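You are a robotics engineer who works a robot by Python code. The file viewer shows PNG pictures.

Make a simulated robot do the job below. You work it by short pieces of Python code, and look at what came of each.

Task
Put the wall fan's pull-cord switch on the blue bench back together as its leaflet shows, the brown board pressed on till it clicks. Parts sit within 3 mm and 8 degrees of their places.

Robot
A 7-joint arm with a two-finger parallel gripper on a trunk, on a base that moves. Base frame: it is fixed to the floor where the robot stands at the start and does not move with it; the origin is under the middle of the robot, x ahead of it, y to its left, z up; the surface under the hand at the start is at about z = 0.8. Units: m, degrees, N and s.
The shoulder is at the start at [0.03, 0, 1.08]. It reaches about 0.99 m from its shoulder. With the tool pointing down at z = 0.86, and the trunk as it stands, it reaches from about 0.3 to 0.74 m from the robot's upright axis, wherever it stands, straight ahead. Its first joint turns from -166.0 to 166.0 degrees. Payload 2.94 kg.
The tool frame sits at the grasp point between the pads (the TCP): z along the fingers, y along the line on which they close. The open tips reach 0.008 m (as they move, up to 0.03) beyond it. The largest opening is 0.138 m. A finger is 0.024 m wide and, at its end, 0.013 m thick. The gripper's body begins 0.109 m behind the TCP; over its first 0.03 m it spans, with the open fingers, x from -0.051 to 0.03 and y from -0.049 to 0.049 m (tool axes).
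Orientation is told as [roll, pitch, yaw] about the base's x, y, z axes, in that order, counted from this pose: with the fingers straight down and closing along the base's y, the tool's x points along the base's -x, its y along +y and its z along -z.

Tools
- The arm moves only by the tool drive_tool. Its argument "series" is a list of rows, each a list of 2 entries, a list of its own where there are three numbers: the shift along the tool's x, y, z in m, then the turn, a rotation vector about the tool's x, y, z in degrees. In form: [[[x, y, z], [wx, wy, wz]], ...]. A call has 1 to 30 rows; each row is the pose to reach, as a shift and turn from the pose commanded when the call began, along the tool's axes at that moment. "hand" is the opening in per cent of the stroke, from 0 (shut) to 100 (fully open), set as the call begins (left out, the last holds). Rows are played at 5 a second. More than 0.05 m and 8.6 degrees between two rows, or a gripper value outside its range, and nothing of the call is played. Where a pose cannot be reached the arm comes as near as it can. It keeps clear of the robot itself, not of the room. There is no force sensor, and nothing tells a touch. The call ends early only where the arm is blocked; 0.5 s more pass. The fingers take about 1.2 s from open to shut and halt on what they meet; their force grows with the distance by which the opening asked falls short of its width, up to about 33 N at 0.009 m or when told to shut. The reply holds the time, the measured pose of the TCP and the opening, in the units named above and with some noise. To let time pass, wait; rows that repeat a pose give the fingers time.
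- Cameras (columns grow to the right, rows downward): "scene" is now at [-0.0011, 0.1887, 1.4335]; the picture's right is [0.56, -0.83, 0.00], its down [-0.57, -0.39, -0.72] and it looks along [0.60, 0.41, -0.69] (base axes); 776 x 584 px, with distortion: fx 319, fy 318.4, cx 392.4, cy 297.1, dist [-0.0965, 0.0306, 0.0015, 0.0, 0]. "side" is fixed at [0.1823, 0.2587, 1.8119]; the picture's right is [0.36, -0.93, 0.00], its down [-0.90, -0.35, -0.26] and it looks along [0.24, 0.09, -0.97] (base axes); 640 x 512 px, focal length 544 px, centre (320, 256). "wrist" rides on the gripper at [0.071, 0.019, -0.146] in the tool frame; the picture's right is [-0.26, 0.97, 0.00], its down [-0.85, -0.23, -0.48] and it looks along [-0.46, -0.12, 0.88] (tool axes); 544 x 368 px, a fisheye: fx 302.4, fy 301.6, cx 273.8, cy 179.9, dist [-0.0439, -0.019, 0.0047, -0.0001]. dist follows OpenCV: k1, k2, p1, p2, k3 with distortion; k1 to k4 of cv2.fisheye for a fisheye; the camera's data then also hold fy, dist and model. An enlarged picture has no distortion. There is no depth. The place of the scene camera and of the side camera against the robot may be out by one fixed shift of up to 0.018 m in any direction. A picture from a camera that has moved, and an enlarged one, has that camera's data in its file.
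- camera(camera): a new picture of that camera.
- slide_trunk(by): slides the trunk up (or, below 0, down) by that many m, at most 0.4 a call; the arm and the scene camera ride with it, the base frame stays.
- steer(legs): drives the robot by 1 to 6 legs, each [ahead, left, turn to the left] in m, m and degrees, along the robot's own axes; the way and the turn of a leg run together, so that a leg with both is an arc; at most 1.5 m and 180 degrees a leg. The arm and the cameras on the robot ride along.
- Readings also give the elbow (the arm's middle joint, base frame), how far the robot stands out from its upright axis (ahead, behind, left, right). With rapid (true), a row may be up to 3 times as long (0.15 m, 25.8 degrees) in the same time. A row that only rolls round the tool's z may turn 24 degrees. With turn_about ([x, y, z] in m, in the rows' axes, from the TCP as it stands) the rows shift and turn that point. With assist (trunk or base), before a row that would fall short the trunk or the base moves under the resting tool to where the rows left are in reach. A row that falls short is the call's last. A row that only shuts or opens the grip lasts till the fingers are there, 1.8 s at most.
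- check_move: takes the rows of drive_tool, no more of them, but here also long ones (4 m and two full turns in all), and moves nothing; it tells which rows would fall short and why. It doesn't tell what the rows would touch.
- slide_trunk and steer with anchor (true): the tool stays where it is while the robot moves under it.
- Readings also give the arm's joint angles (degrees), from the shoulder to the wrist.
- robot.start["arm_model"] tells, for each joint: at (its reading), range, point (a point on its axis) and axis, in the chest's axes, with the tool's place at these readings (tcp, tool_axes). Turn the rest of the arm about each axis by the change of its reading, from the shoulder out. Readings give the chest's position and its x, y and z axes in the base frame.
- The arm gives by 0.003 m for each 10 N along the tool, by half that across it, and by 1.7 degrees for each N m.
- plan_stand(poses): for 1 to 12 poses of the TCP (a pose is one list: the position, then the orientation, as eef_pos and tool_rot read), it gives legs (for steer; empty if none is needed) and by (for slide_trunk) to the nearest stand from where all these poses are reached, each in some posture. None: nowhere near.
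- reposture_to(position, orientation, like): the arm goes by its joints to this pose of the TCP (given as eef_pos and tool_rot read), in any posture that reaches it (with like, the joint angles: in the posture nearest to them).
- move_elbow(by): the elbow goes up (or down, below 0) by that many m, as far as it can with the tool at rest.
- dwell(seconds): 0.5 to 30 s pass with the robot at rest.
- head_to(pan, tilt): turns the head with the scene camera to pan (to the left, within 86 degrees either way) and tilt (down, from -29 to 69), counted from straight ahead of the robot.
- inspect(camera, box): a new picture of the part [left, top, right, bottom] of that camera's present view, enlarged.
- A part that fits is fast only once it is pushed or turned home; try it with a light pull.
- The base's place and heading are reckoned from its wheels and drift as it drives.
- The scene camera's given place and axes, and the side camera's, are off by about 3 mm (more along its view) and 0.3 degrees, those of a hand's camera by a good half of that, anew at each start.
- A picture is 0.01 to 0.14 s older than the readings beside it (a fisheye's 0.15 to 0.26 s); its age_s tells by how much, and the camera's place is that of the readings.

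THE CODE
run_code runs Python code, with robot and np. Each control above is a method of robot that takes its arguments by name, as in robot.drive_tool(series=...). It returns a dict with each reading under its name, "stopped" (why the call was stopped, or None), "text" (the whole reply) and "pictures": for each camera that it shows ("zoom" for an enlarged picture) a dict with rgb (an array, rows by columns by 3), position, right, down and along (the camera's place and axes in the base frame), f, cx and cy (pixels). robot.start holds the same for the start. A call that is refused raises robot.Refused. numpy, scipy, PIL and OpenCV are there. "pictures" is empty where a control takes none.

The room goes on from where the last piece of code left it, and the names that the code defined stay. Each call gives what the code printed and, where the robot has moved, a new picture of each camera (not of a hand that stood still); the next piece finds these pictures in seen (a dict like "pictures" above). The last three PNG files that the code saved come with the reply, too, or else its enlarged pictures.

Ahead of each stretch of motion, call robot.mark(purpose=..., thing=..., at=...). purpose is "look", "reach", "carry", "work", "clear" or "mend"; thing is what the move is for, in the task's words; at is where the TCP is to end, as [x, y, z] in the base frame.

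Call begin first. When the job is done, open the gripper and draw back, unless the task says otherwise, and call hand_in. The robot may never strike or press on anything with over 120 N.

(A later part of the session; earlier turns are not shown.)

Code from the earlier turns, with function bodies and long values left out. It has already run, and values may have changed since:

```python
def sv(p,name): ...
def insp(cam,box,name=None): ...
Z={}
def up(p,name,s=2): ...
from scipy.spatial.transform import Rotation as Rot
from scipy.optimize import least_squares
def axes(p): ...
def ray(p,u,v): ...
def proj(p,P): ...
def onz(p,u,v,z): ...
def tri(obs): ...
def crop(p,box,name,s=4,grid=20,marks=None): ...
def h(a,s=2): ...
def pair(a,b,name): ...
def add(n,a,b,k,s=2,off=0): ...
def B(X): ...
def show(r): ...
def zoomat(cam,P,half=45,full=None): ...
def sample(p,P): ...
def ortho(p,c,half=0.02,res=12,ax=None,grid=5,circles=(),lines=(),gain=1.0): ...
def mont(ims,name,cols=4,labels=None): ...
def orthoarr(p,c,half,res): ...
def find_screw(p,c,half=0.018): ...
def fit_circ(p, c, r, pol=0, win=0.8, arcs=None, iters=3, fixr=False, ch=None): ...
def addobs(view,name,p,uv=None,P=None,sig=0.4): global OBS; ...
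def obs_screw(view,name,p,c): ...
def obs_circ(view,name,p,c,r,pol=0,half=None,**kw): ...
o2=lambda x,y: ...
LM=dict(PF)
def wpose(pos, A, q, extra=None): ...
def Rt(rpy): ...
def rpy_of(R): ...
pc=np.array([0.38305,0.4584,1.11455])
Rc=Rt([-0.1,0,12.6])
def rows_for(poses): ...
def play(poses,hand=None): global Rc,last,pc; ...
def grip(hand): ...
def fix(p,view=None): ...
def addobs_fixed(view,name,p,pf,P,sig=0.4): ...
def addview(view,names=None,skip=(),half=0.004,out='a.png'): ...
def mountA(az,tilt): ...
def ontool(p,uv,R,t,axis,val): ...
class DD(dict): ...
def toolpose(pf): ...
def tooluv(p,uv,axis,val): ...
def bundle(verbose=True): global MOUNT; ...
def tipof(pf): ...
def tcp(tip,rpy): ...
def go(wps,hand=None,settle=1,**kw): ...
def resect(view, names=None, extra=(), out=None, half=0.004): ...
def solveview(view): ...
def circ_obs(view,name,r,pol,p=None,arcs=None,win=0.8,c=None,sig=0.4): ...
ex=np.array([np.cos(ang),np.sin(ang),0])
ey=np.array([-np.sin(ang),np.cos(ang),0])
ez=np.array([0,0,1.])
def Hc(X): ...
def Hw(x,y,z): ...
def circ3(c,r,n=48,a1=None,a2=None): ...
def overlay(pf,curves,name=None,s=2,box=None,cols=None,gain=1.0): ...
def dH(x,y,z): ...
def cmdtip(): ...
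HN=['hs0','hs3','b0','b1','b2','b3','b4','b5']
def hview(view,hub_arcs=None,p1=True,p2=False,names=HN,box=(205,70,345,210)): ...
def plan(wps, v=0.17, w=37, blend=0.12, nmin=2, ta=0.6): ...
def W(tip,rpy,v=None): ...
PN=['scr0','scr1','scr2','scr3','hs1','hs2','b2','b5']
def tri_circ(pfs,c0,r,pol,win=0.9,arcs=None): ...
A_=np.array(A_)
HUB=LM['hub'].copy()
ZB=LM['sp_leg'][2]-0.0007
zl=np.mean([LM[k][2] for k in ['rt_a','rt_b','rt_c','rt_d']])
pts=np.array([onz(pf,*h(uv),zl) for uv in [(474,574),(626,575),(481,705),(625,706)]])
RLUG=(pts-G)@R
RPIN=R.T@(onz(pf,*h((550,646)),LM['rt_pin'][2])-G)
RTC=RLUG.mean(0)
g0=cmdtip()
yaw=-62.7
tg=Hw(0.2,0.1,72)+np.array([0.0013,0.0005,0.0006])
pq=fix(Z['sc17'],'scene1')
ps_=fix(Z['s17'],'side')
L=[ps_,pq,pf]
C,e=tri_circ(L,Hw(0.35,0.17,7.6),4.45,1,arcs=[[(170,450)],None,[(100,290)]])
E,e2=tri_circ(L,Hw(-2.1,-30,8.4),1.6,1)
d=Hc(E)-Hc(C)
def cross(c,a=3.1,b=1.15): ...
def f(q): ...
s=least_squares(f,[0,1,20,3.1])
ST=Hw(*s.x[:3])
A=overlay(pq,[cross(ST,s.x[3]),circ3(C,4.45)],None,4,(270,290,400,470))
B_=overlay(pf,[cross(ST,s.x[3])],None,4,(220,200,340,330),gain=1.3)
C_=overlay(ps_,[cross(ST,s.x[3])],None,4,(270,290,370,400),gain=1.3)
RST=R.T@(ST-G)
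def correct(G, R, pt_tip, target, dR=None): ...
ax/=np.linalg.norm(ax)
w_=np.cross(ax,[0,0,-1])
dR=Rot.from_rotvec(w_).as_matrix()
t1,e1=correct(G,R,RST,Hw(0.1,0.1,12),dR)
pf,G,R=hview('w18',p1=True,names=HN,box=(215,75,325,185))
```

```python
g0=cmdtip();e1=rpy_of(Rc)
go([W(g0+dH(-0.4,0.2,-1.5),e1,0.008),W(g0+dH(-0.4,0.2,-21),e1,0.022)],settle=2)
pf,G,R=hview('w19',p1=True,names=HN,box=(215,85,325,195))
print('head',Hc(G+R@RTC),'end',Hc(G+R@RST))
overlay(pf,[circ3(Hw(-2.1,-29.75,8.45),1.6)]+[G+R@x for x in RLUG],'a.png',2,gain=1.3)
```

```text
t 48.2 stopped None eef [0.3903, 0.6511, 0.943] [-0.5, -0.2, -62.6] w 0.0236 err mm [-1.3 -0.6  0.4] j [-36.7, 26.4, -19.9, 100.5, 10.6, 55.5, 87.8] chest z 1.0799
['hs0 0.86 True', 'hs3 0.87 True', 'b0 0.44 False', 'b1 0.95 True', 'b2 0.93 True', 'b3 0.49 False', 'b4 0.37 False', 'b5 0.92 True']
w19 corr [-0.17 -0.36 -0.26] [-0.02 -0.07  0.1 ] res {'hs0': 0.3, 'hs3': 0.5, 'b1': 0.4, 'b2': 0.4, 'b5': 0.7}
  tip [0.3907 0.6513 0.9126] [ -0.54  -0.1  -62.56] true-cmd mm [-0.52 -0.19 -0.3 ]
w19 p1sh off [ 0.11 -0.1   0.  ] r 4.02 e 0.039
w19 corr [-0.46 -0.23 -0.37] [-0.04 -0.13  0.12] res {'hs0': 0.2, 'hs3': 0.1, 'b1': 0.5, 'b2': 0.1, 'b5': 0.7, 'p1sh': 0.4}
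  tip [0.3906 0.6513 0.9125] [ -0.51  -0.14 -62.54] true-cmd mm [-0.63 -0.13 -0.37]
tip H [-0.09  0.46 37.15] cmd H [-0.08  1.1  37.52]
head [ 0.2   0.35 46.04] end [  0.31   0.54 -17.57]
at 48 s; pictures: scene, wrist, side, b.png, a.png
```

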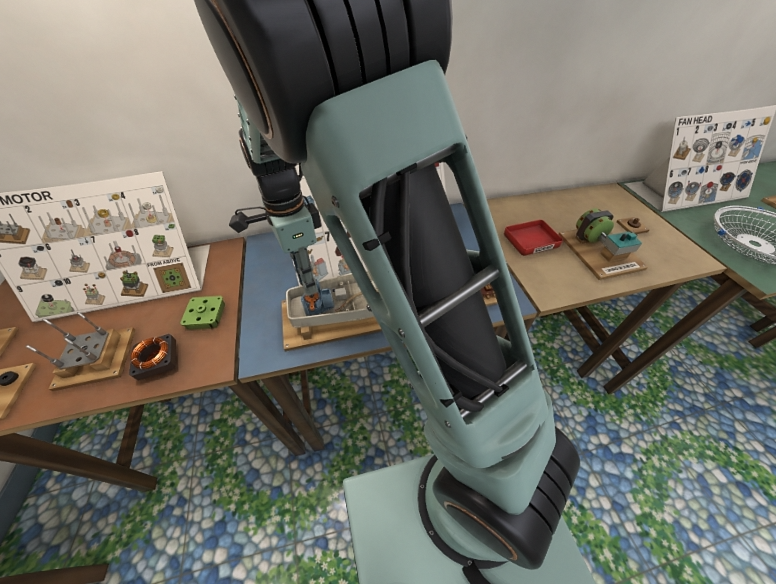

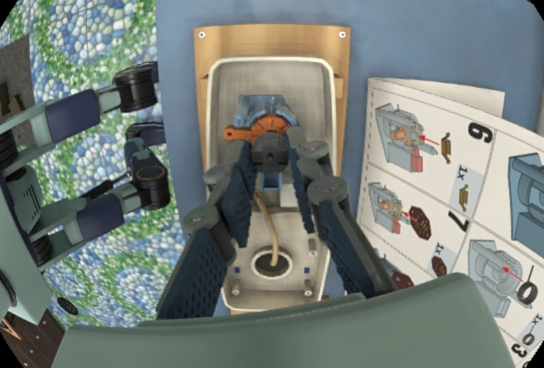

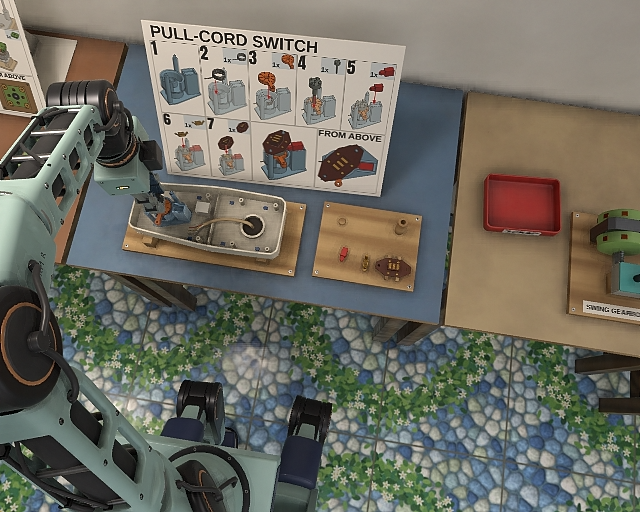

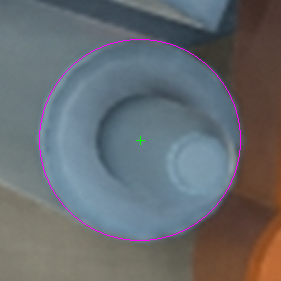

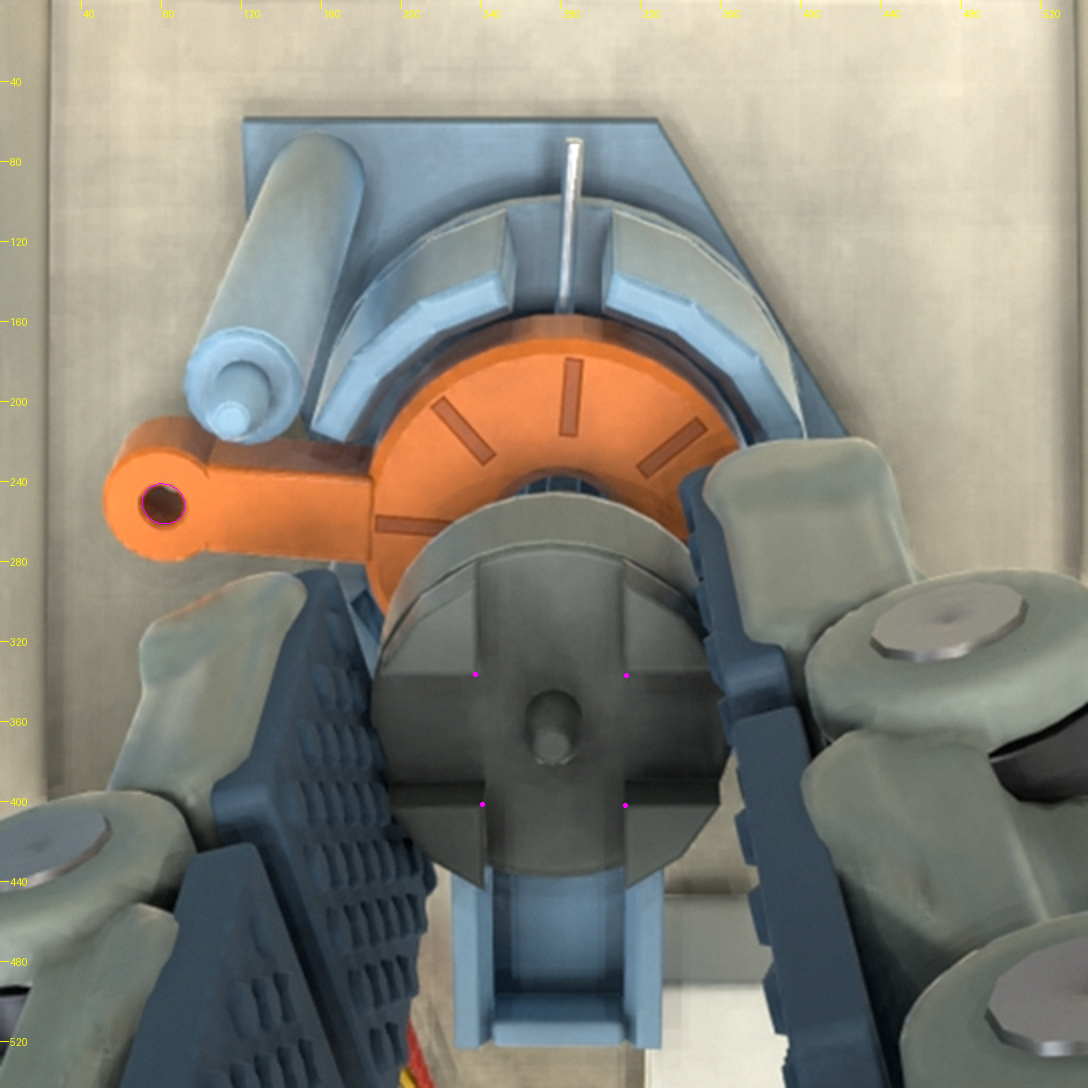

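```python
g0=cmdtip();e1=rpy_of(Rc)
go([W(g0+dH(-0.05,-0.2,-18),e1,0.025),W(g0+dH(-0.05,-0.2,-25.0),e1,0.015)],settle=2)
pf,G,R=hview('w20',p1=True,names=HN,box=(215,95,325,205))
print('head',Hc(G+R@RTC),'end',Hc(G+R@RST),[Hc(G+R@x) for x in RLUG])
overlay(pf,[circ3(Hw(-2.1,-29.75,8.45),1.6)]+[G+R@x for x in RLUG],'a.png',2,gain=1.3)
Z['s20']=insp('side',[138,182,200,232]);Z['sc20']=insp('scene',[295,275,340,310]);pair(Z['s20'],Z['sc20'],'c.png')
```

```text
t 50.5 stopped None eef [0.3922, 0.6508, 0.9196] [-0.5, -0.1, -62.6] w 0.0238 err mm [ 0.8 -0.9  2. ] j [-36.2, 28.4, -19.3, 101.8, 11.5, 52.3, 87.0] chest z 1.0799
['hs0 0.85 True', 'hs3 0.87 True', 'b0 0.38 False', 'b1 0.94 True', 'b3 0.37 False', 'b4 0.49 False']
w20 corr [ 0.35 -0.6  -0.61] [-0.09 -0.09  0.03] res {'hs0': 0.5, 'hs3': 0.5, 'b1': 0.3}
  tip [0.3905 0.651  0.8892] [ -0.46  -0.06 -62.6 ] true-cmd mm [-0.48 -0.43  1.28]
w20 p1sh off [ 0.02 -0.1   0.  ] r 4.05 e 0.032
w20 corr [ 0.29 -0.43 -0.69] [-0.13 -0.1   0.03] res {'hs0': 0.5, 'hs3': 0.3, 'b1': 0.2, 'p1sh': 0.2}
  tip [0.3905 0.6511 0.8891] [ -0.46  -0.1  -62.6 ] true-cmd mm [-0.5  -0.37  1.24]
tip H [ 0.12  0.34 13.76] cmd H [-0.13  0.9  12.52]
head [ 0.42  0.23 22.65] end [  0.47   0.45 -40.96] [array([-4.2 , -4.65, 22.66]), array([-4.12,  4.96, 22.58]), array([ 4.97, -4.36, 22.71]), array([ 5.05,  4.96, 22.63])]
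at 51 s; pictures: scene, wrist, side, b.png, a.png, c.png
```

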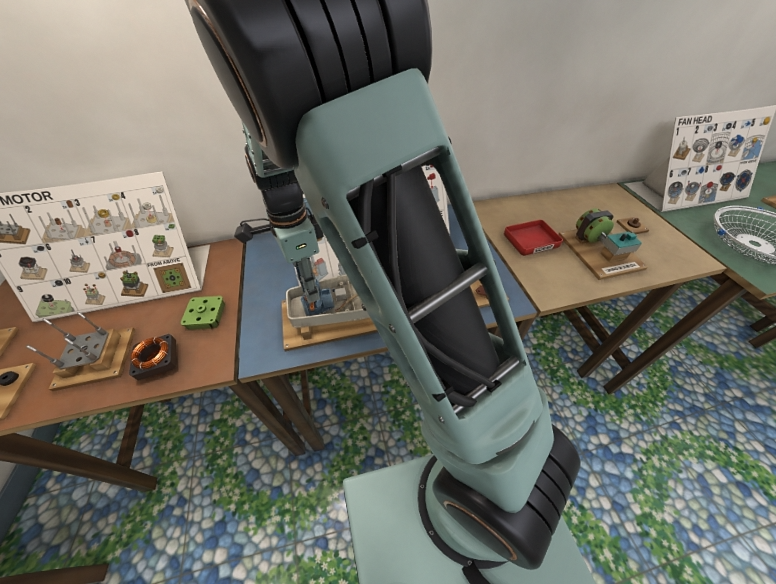

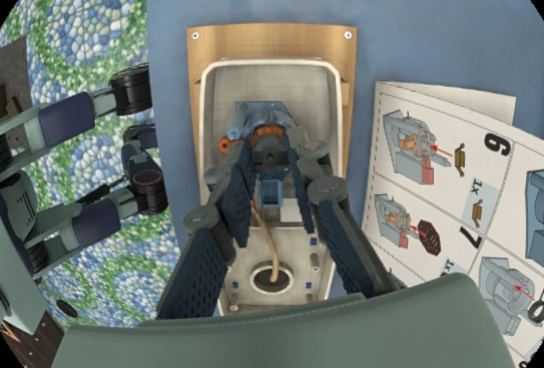

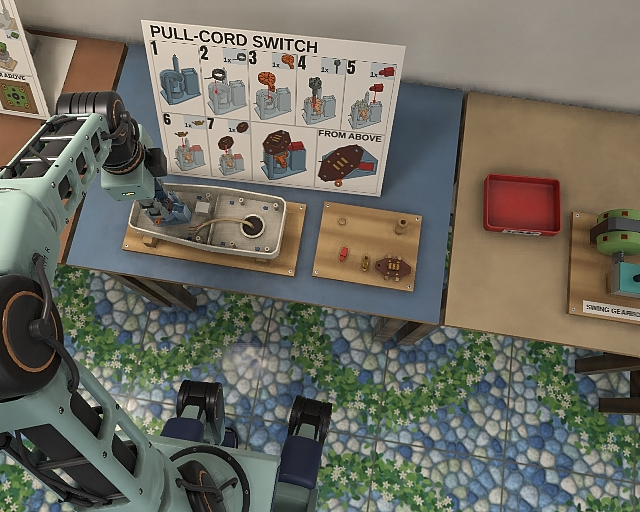

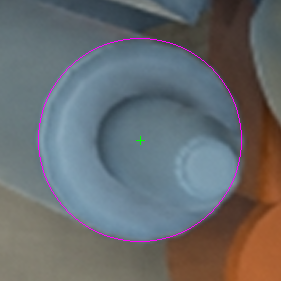

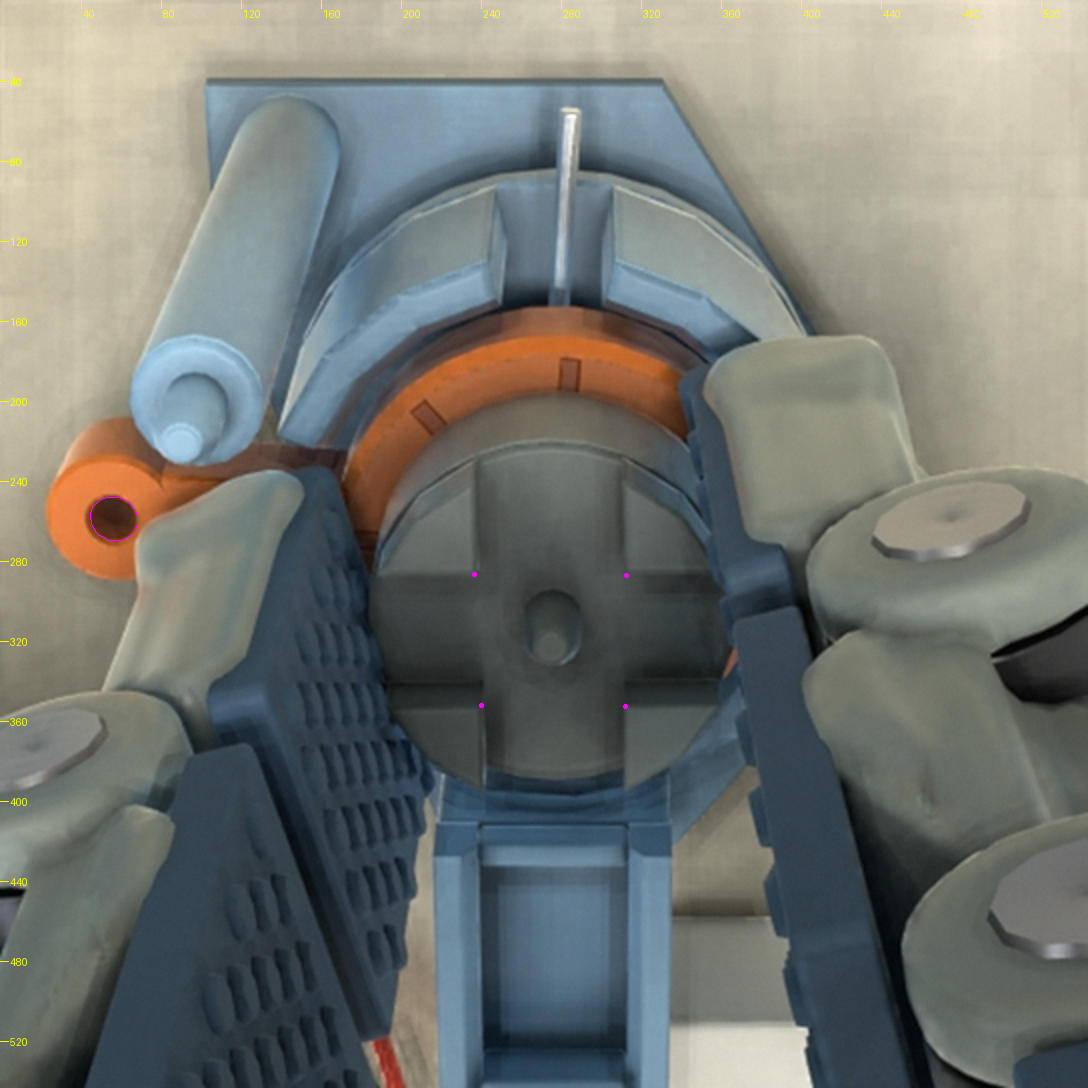

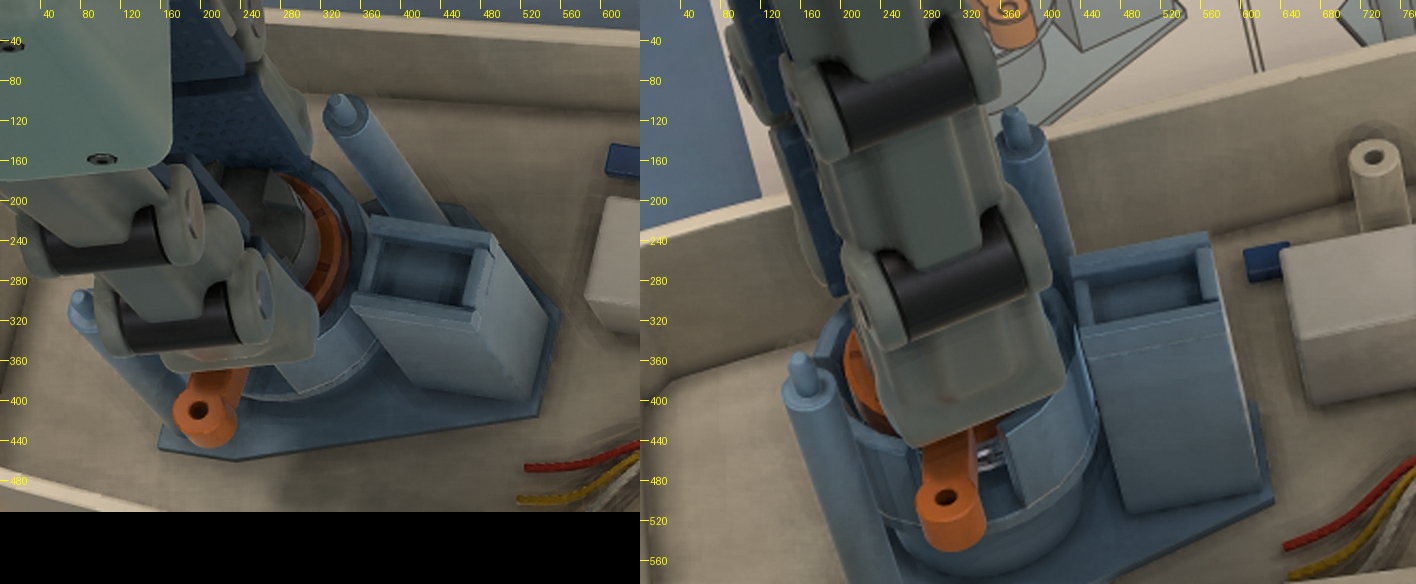

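```python
print('shoulder',Hc(ontool(pq,(305,308),np.array([ex,ey,ez]).T,HUB,1,0.9-3.75)/1e3@np.array([ex,ey,ez])+HUB))
robot.mark(purpose='clear',thing='grey rotor',at=pc.tolist())
r=grip(22.5)
pf,G,R=hview('w21',p1=True,names=HN,box=(215,95,325,205))
Z['s21']=insp('side',[148,192,180,218]);Z['sc21']=insp('scene',[295,275,340,310])
cv_=[circ3(Hw(0.3,0.2,10.4),12),circ3(Hw(0.3,0.2,19.7),12),circ3(Hw(0.3,0.2,8.0),15)]
overlay(pf,cv_,'a.png',2,gain=1.5)
overlay(fix(Z['s21'],'side'),cv_,'c.png',2,gain=1.6)
```

```text
shoulder [-0.31 -2.85 44.33]
t 51.1 stopped None eef [0.3914, 0.6524, 0.9172] [-1.0, 0.3, -62.7] w 0.0307 err mm [ 0.   0.7 -0.4] j [-35.8, 28.8, -19.1, 101.5, 11.9, 52.7, 86.7] chest z 1.0798
['hs0 0.86 True', 'hs3 0.86 True', 'b0 0.30 False', 'b1 0.94 True', 'b3 0.42 False', 'b4 0.94 True']
w21 corr [ 0.19  0.23 -0.62] [-0.08 -0.07  0.02] res {'hs0': 0.6, 'hs3': 0.6, 'b1': 0.4, 'b4': 0.1}
  tip [0.3907 0.6508 0.8868] [ -0.99   0.22 -62.66] true-cmd mm [-0.36 -0.69 -1.08]
w21 p1sh off [-0.  -0.1  0. ] r 4.04 e 0.031
w21 corr [ 0.19  0.41 -0.71] [-0.11 -0.07  0.02] res {'hs0': 0.3, 'hs3': 0.3, 'b1': 0.4, 'b4': 0.2, 'p1sh': 0.2}
  tip [0.3907 0.6508 0.8868] [ -1.01   0.19 -62.66] true-cmd mm [-0.36 -0.63 -1.12]
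tip H [ 0.41  0.41 11.39] cmd H [-0.13  0.9  12.52]
at 51 s; pictures: scene, wrist, side, b.png, a.png, c.png
```

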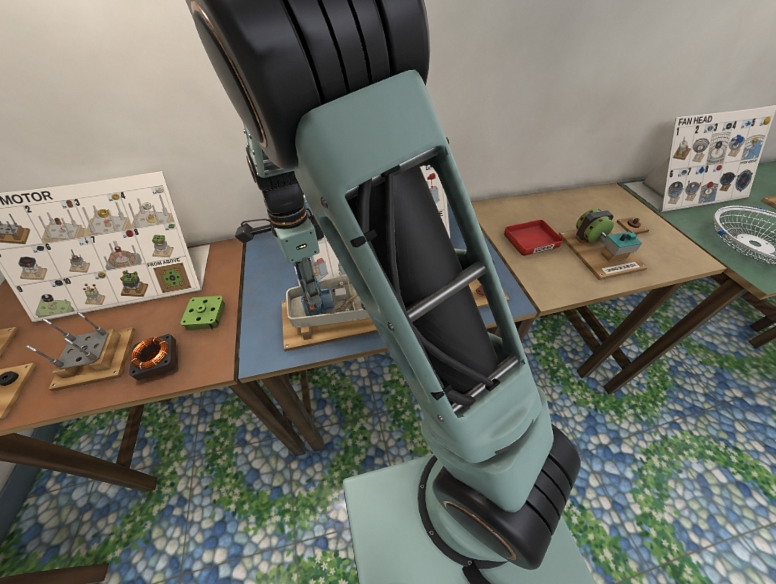

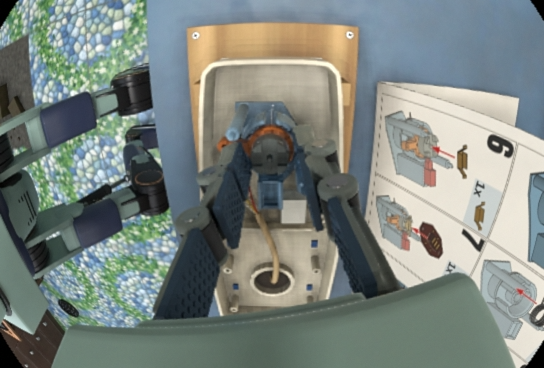

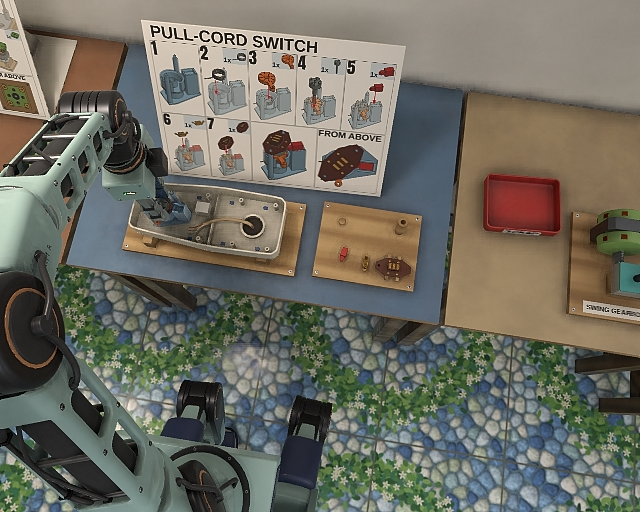

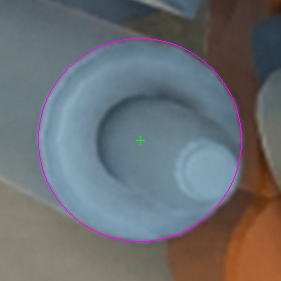

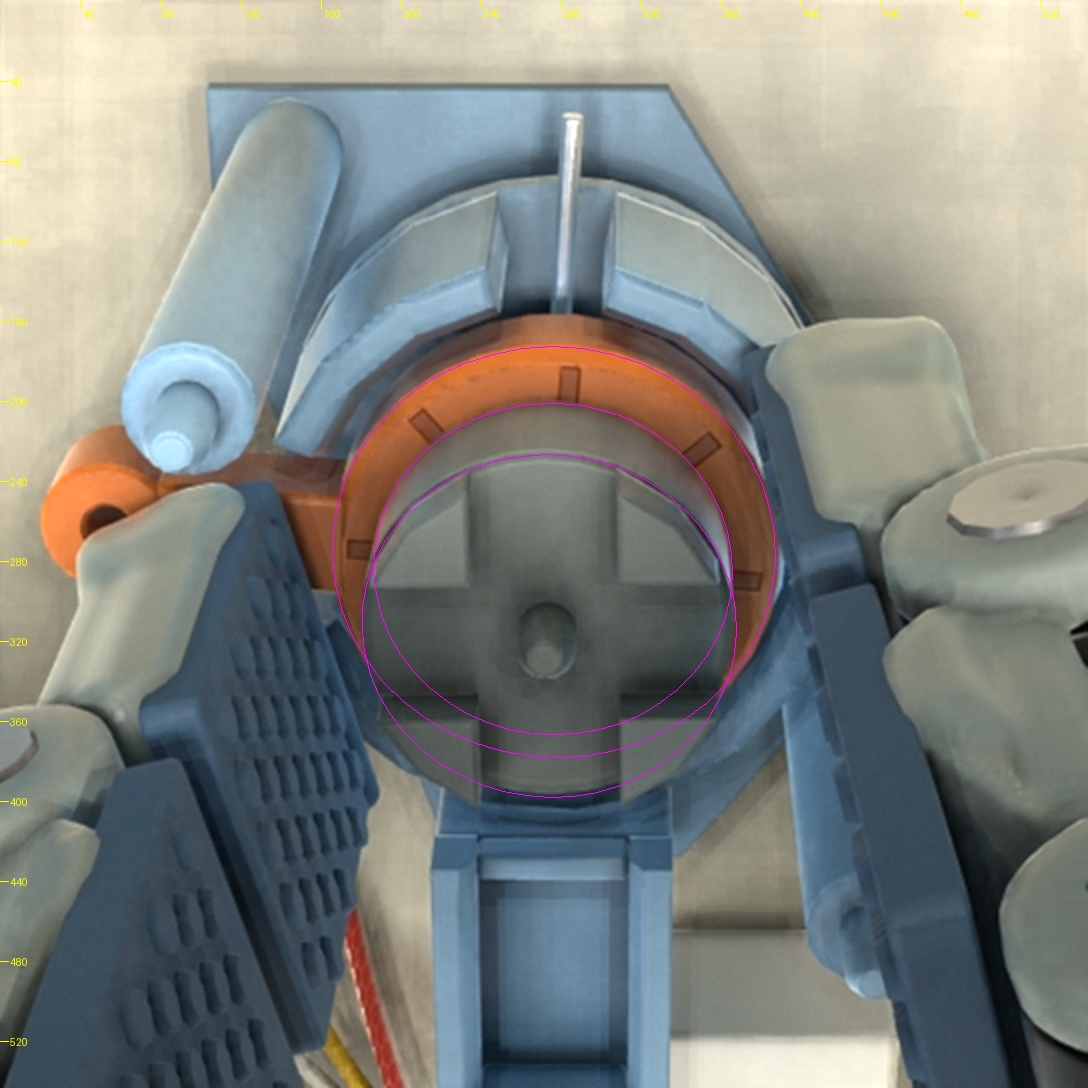

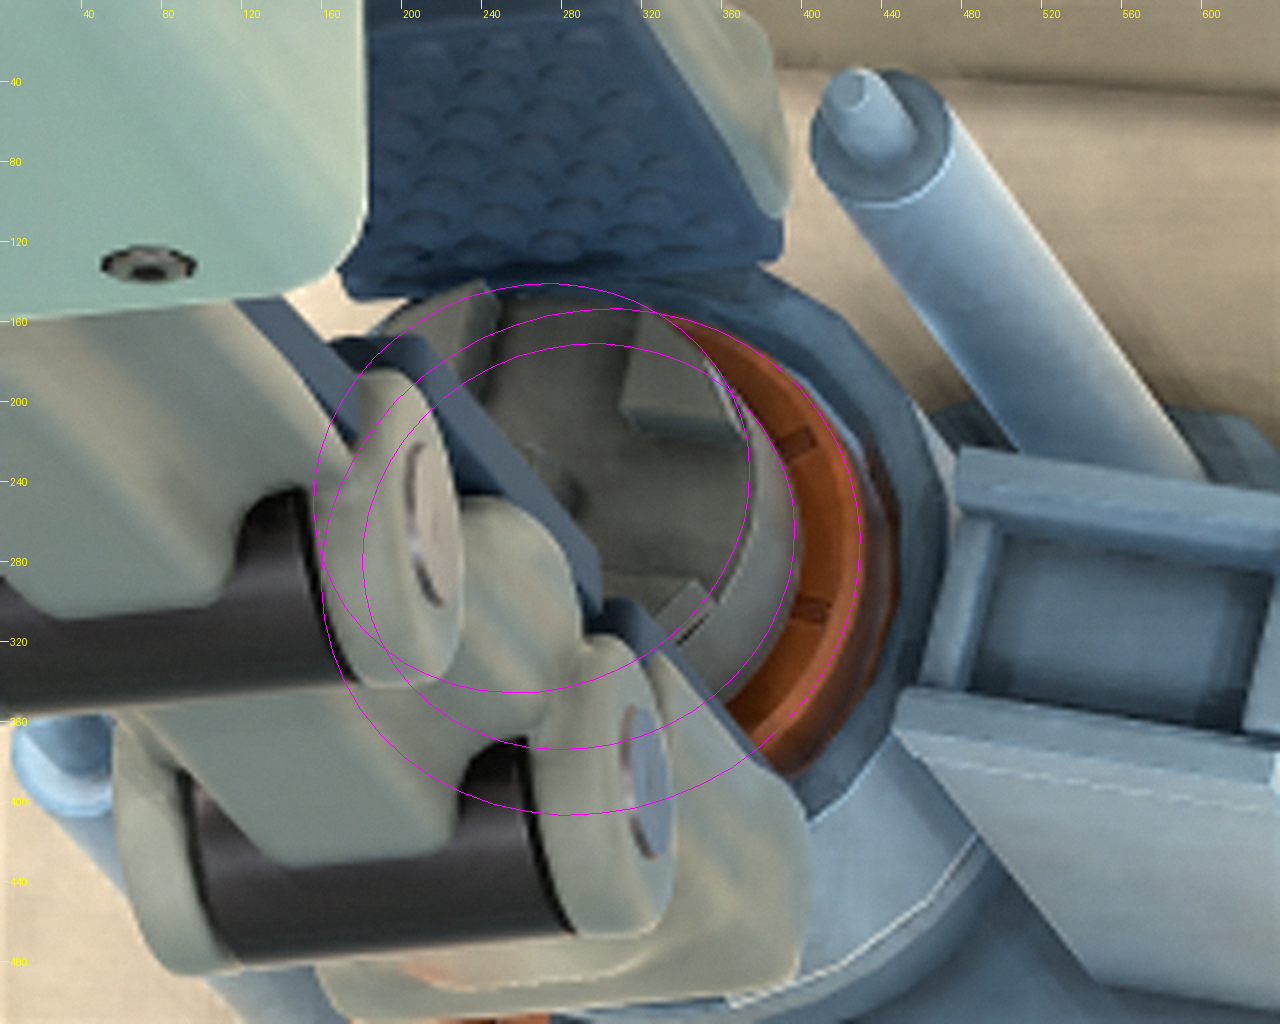

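```python
pl=fix(Z['l2'],'side');pq=fix(Z['sl'],'scene0')
cs=[tri([(pl,*h(a)),(pq,*h(b))])[0] for a,b in [((699,118),(1128,239)),((92,57),(852,192)),((620,979),(1026,677))]]
cs=np.array(list(A_)+cs);n=np.linalg.svd(cs-cs.mean(0))[2][2];a1=np.cross(n,ez);a1/=np.linalg.norm(a1);a1*=np.sign(a1@ex);a2=np.cross(n,a1);a2*=np.sign(a2[2]);print(a1,a2,(cs-cs.mean(0))@n*1e3)
def onleaf(p,uv):
    o,d=ray(p,*uv);return o+d*((cs.mean(0)-o)@n)/(d@n)
c5=onleaf(pl,h((910,730)))
im5=ortho(pl,c5,0.045,12,ax=(a1,a2),grid=0,gain=1.3);im5.save('a.png')
```

```text
[ 0.2444 -0.9697 -0.    ] [0.4874 0.1228 0.8645] [-0.04    0.0355 -0.1724 -0.2597 -0.5048  0.3592  0.5821]
at 51 s; pictures: a.png
```

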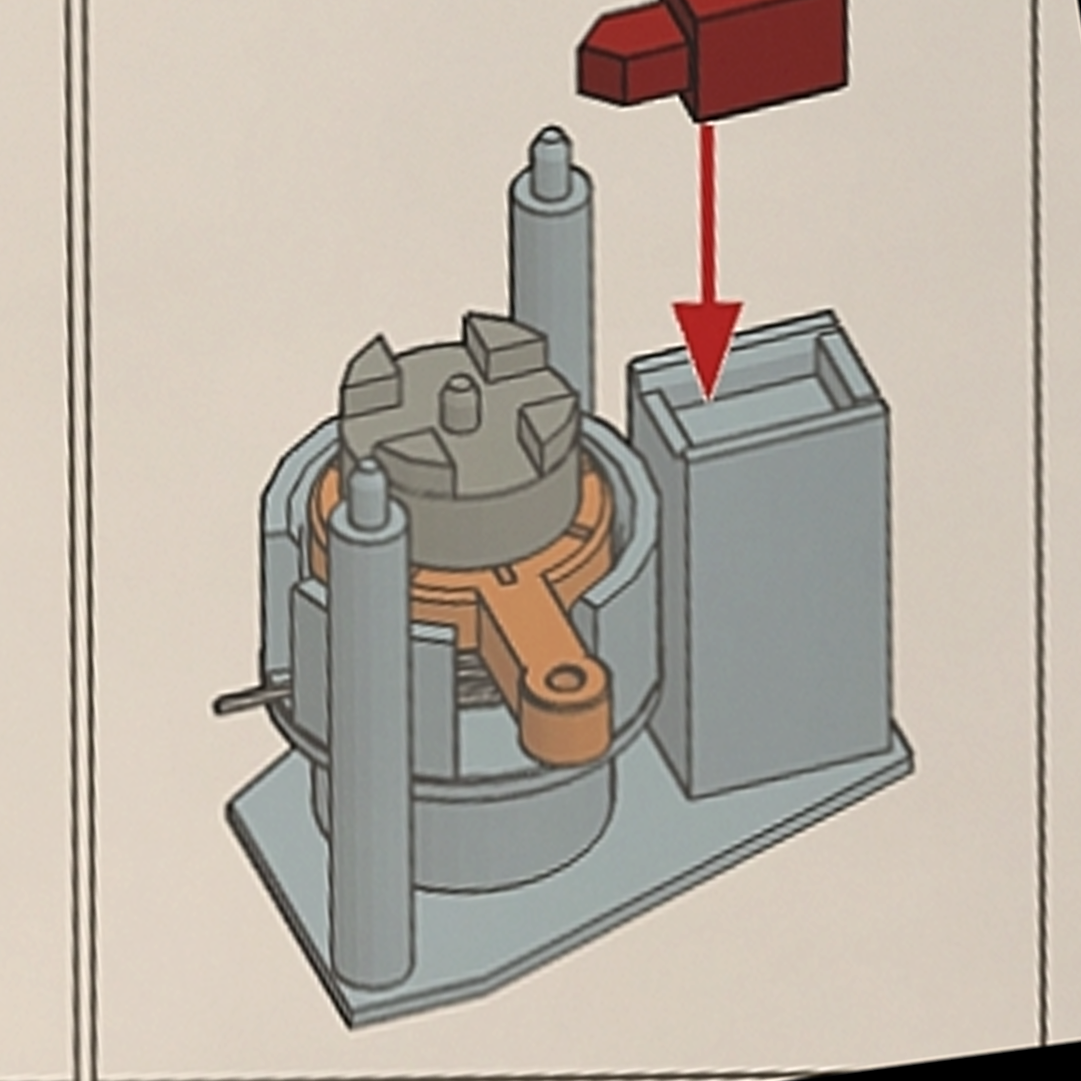

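```python
p=zoomat('wrist',Hw(32,0,12),22);Z['w21_t']=p;pt=fix(p,'w21')
crop(p,(0,0,544,544),'a.png',2,40)
p2=insp('side',[165,200,190,220]);Z['s21_t']=p2
p3=insp('scene',[318,287,338,302]);Z['sc21_t']=p3
pair(p2,p3,'b.png')
crop(Z['w15pw_fl'],(100,0,444,200),'c.png',4,20)
for k in ['pw_bl','pw_br','pw_fl','pw_fr','pw_fr_b','pw_tip','pw_tip_b']: print(k,LM[k],Hc(LM[k]),round((LM[k][2]-ZB)*1e3,1))
```

```text
pw_bl [0.4556 0.3274 0.8229] [330.29  -4.92 -52.43] 13.6
pw_br [0.4559 0.3175 0.8231] [340.02  -6.69 -52.27] 13.8
pw_fl [0.4399 0.3267 0.823 ] [327.62 -20.47 -52.41] 13.6
pw_fr [0.4399 0.3168 0.8234] [337.27 -22.55 -51.94] 14.1
pw_fr_b [0.4403 0.3169 0.8101] [337.25 -22.11 -65.31] 0.7
pw_tip [0.4291 0.3212 0.82  ] [330.67 -32.13 -55.42] 10.6
pw_tip_b [0.4293 0.3214 0.8136] [330.51 -31.87 -61.74] 4.3
at 51 s; pictures: a.png, b.png, c.png
```

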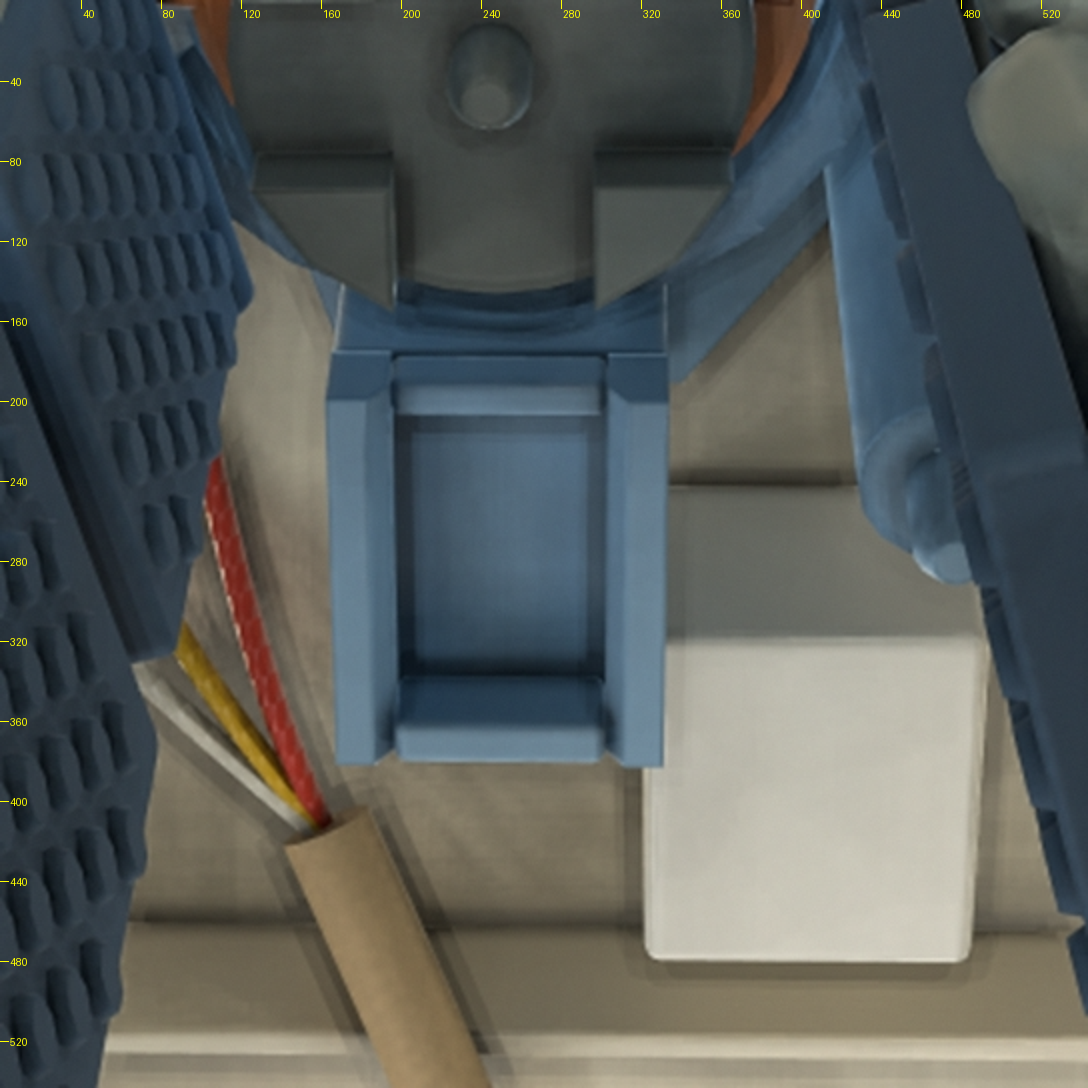

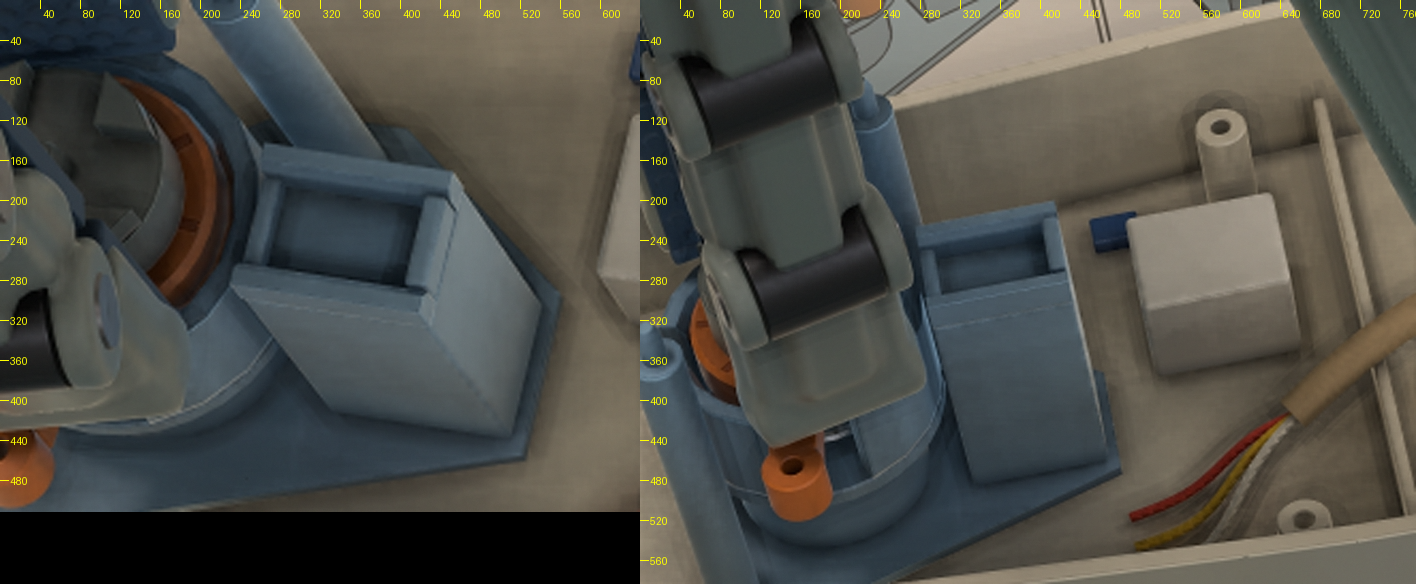

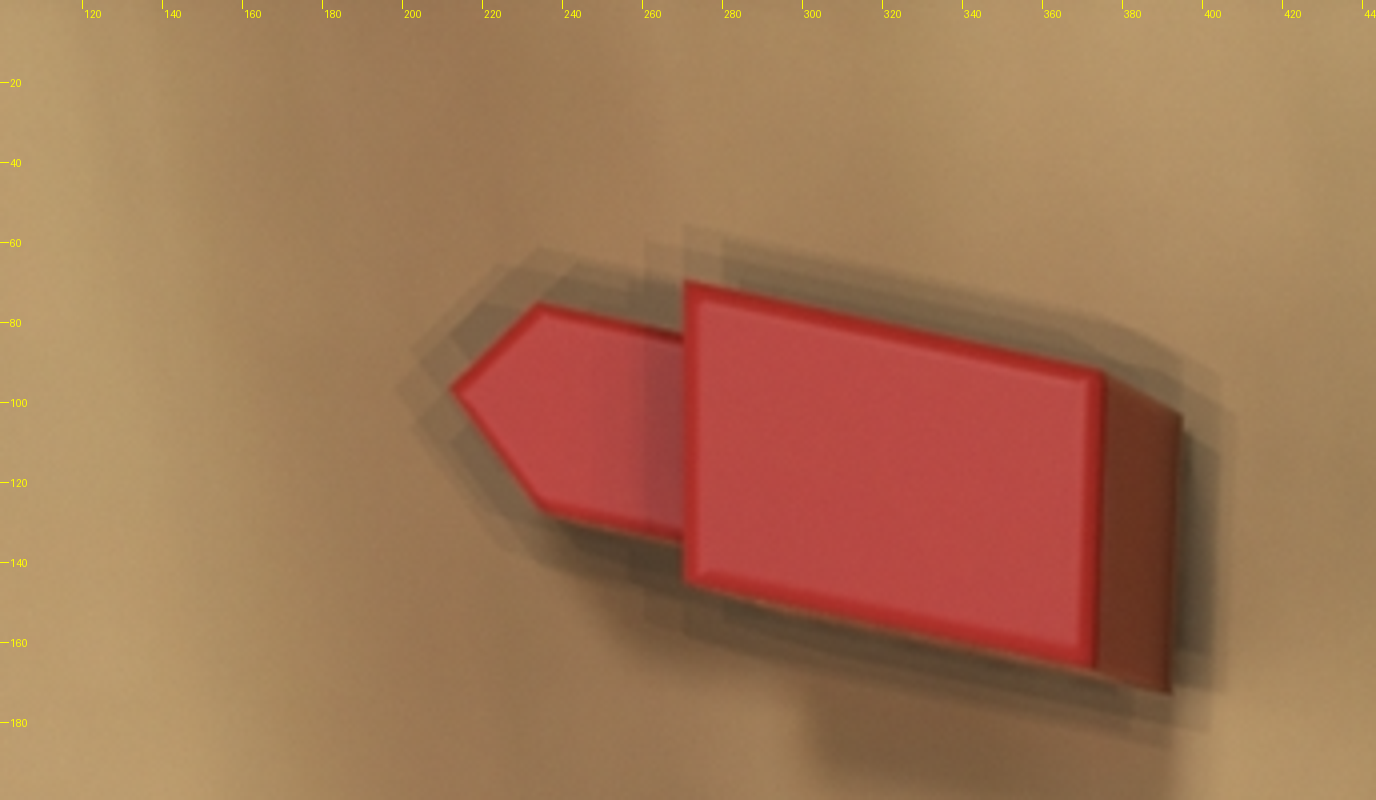

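```python
RH=np.array([ex,ey,ez]).T
def onH(p,uv,axis,val): return ontool(p,uv,RH,HUB,axis,val).round(2)
for n,uv,a,v in [('sw fl top',(328,401),2,14),('sw fr top',(667,403),2,14),('sw bl',(337,765),2,14),('sw br',(663,767),2,14),('floor line',(500,353),0,21.2),('front wall top f',(500,386),0,21.2),('front wall top r',(500,415),2,12),('rear inner bottom',(500,676),2,8.7),('rear inner top',(500,730),0,40.1),('rear outer top',(500,761),0,42.4),('sw inner l',(394,390),0,21.2),('sw inner r',(606,392),0,21.2),('sw chamf l',(367,401),0,21.2),('sw chamf r',(633,403),0,21.2)]:
    print(n,onH(pt,h(uv),a,v))
p=Z['w15pw_fl'];q=lambda uv:(100+(uv[0]+.5)/4-.5,(uv[1]+.5)/4-.5)
for k,uv in [('pw_fl',(685,281)),('pw_fr',(685,581)),('pw_bl',(1104,372)),('pw_br',(1098,667)),('pw_tip',(451,388))]: addobs('w15',k,p,q(uv),sig=0.8)
SD=bundle(False);HUB=LM['hub'].copy();ZB=LM['sp_leg'][2]-0.0007
for k in ['pw_bl','pw_br','pw_fl','pw_fr','pw_fr_b','pw_tip','pw_tip_b']: print(k,LM[k],Hc(LM[k]),round((LM[k][2]-ZB)*1e3,1))
PW=np.mean([LM[k] for k in ['pw_bl','pw_br','pw_fl','pw_fr']],0)
d=(LM['pw_fl']+LM['pw_fr']-LM['pw_bl']-LM['pw_br'])/2;aP=np.degrees(np.arctan2(d[1],d[0]));d2=LM['pw_tip']-PW
print(PW,aP,np.linalg.norm(d),np.degrees(np.arctan2(d2[1],d2[0])),np.linalg.norm(d2[:2]))
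pf=fix(p,'w15');print([ (tri([(pf,*q(uv)),(dict(pf,position=LM[k]+[0,0,1]),*proj(dict(pf,position=LM[k]+[0,0,1]),LM[k]))])[0][2]-ZB)*1e3 for k,uv in [('pw_bl',(1183,415)),('pw_br',(1171,693))]])
```

```text
sw fl top [21.06 -8.19 14.  ]
sw fr top [21.04  8.38 14.  ]
sw bl [42.48 -8.29 14.  ]
sw br [42.44  8.46 14.  ]
floor line [21.2   0.09  8.7 ]
front wall top f [21.2   0.17 12.11]
front wall top r [22.9   0.16 12.  ]
rear inner bottom [40.4  -0.03  8.7 ]
rear inner top [40.1   0.11 14.21]
rear outer top [42.4   0.08 13.63]
sw inner l [21.2  -5.03 12.59]
sw inner r [21.2   5.4  12.65]
sw chamf l [21.2  -6.3  13.72]
sw chamf r [21.2   6.72 13.74]
pw_bl [0.4556 0.3272 0.823 ] [330.48  -5.08 -52.41] 13.7
pw_br [0.4561 0.3174 0.8229] [340.19  -6.73 -52.49] 13.6
pw_fl [0.4397 0.3266 0.8233] [327.67 -20.74 -52.1 ] 14.0
pw_fr [0.44   0.3167 0.8232] [337.36 -22.58 -52.18] 13.9
pw_fr_b [0.4403 0.3169 0.81  ] [337.33 -22.21 -65.4 ] 0.7
pw_tip [0.4294 0.3213 0.8193] [330.64 -31.93 -56.09] 10.0
pw_tip_b [0.4294 0.3214 0.8136] [330.59 -31.97 -61.83] 4.3
[0.4478 0.322  0.8231] -177.87041887073738 0.016011947411303774 -177.97125695919596 0.018444666314057955
[np.float64(1.1396473357041526), np.float64(1.7878349334292665)]
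at 51 s; pictures: none, as the robot has not moved
```

```python
g0=cmdtip();e0=rpy_of(Rc);yawP=aP+180
u=np.array([np.cos(np.radians(aP)),np.sin(np.radians(aP)),0])
tg=PW-0.0045*u+[0,0,-0.006]+np.array([0.0007,0.0003,0.0006])
robot.mark(purpose='reach',thing='red pawl',at=tcp(tg,yawP)[0].tolist())
go([W(g0+[0,0,0.05],e0,0.1),W(g0+[0.008,-0.04,0.06],-54),W(tg+[-0.006,0.03,0.11],yawP-8),W(tg+[0,0,0.06],yawP),W(tg+[0,0,0.025],yawP,0.1),W(tg,yawP,0.05)],settle=2)
G,R=resect('w22',PN)
Z['w22_f']=insp('wrist',[215,95,325,205]);pf=fix(Z['w22_f'],'w22')
print('pawl top centre in tip frame',R.T@(PW-G)*1e3)
PWK=['pw_fl','pw_fr','pw_br','pw_bl']
overlay(pf,[LM[k] for k in PWK+['pw_tip','pw_tip_b','pw_fr_b']],'a.png',2,cols=[(0,255,0)]*7)
```

```text
t 55.8 stopped None eef [0.4535, 0.3236, 0.8481] [0.3, 0.1, 2.0] w 0.0307 err mm [0.5 1.2 0.7] j [9.0, 32.6, -13.7, 108.4, 11.9, 40.4, -19.1] chest z 1.0799
['scr0 0.78 True', 'scr1 0.42 False', 'scr2 0.84 True', 'scr3 0.83 True', 'hs1 0.84 True', 'hs2 0.78 True', 'b2 0.94 True', 'b5 0.92 True']
w22 corr [ 0.31 -0.34  0.13] [-0.15 -0.02 -0.02] res {'scr0': 0.6, 'scr2': 2.9, 'scr3': 0.1, 'hs1': 4.2, 'hs2': 0.8, 'b2': 0.7, 'b5': 1.1}
  tip [0.4516 0.3217 0.8184] [0.23 0.11 1.9 ] true-cmd mm [-1.45 -0.71  0.67]
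pawl top centre in tip frame [ 3.7441  0.3816 -4.7237]
at 56 s; pictures: scene, wrist, side, a.png
```

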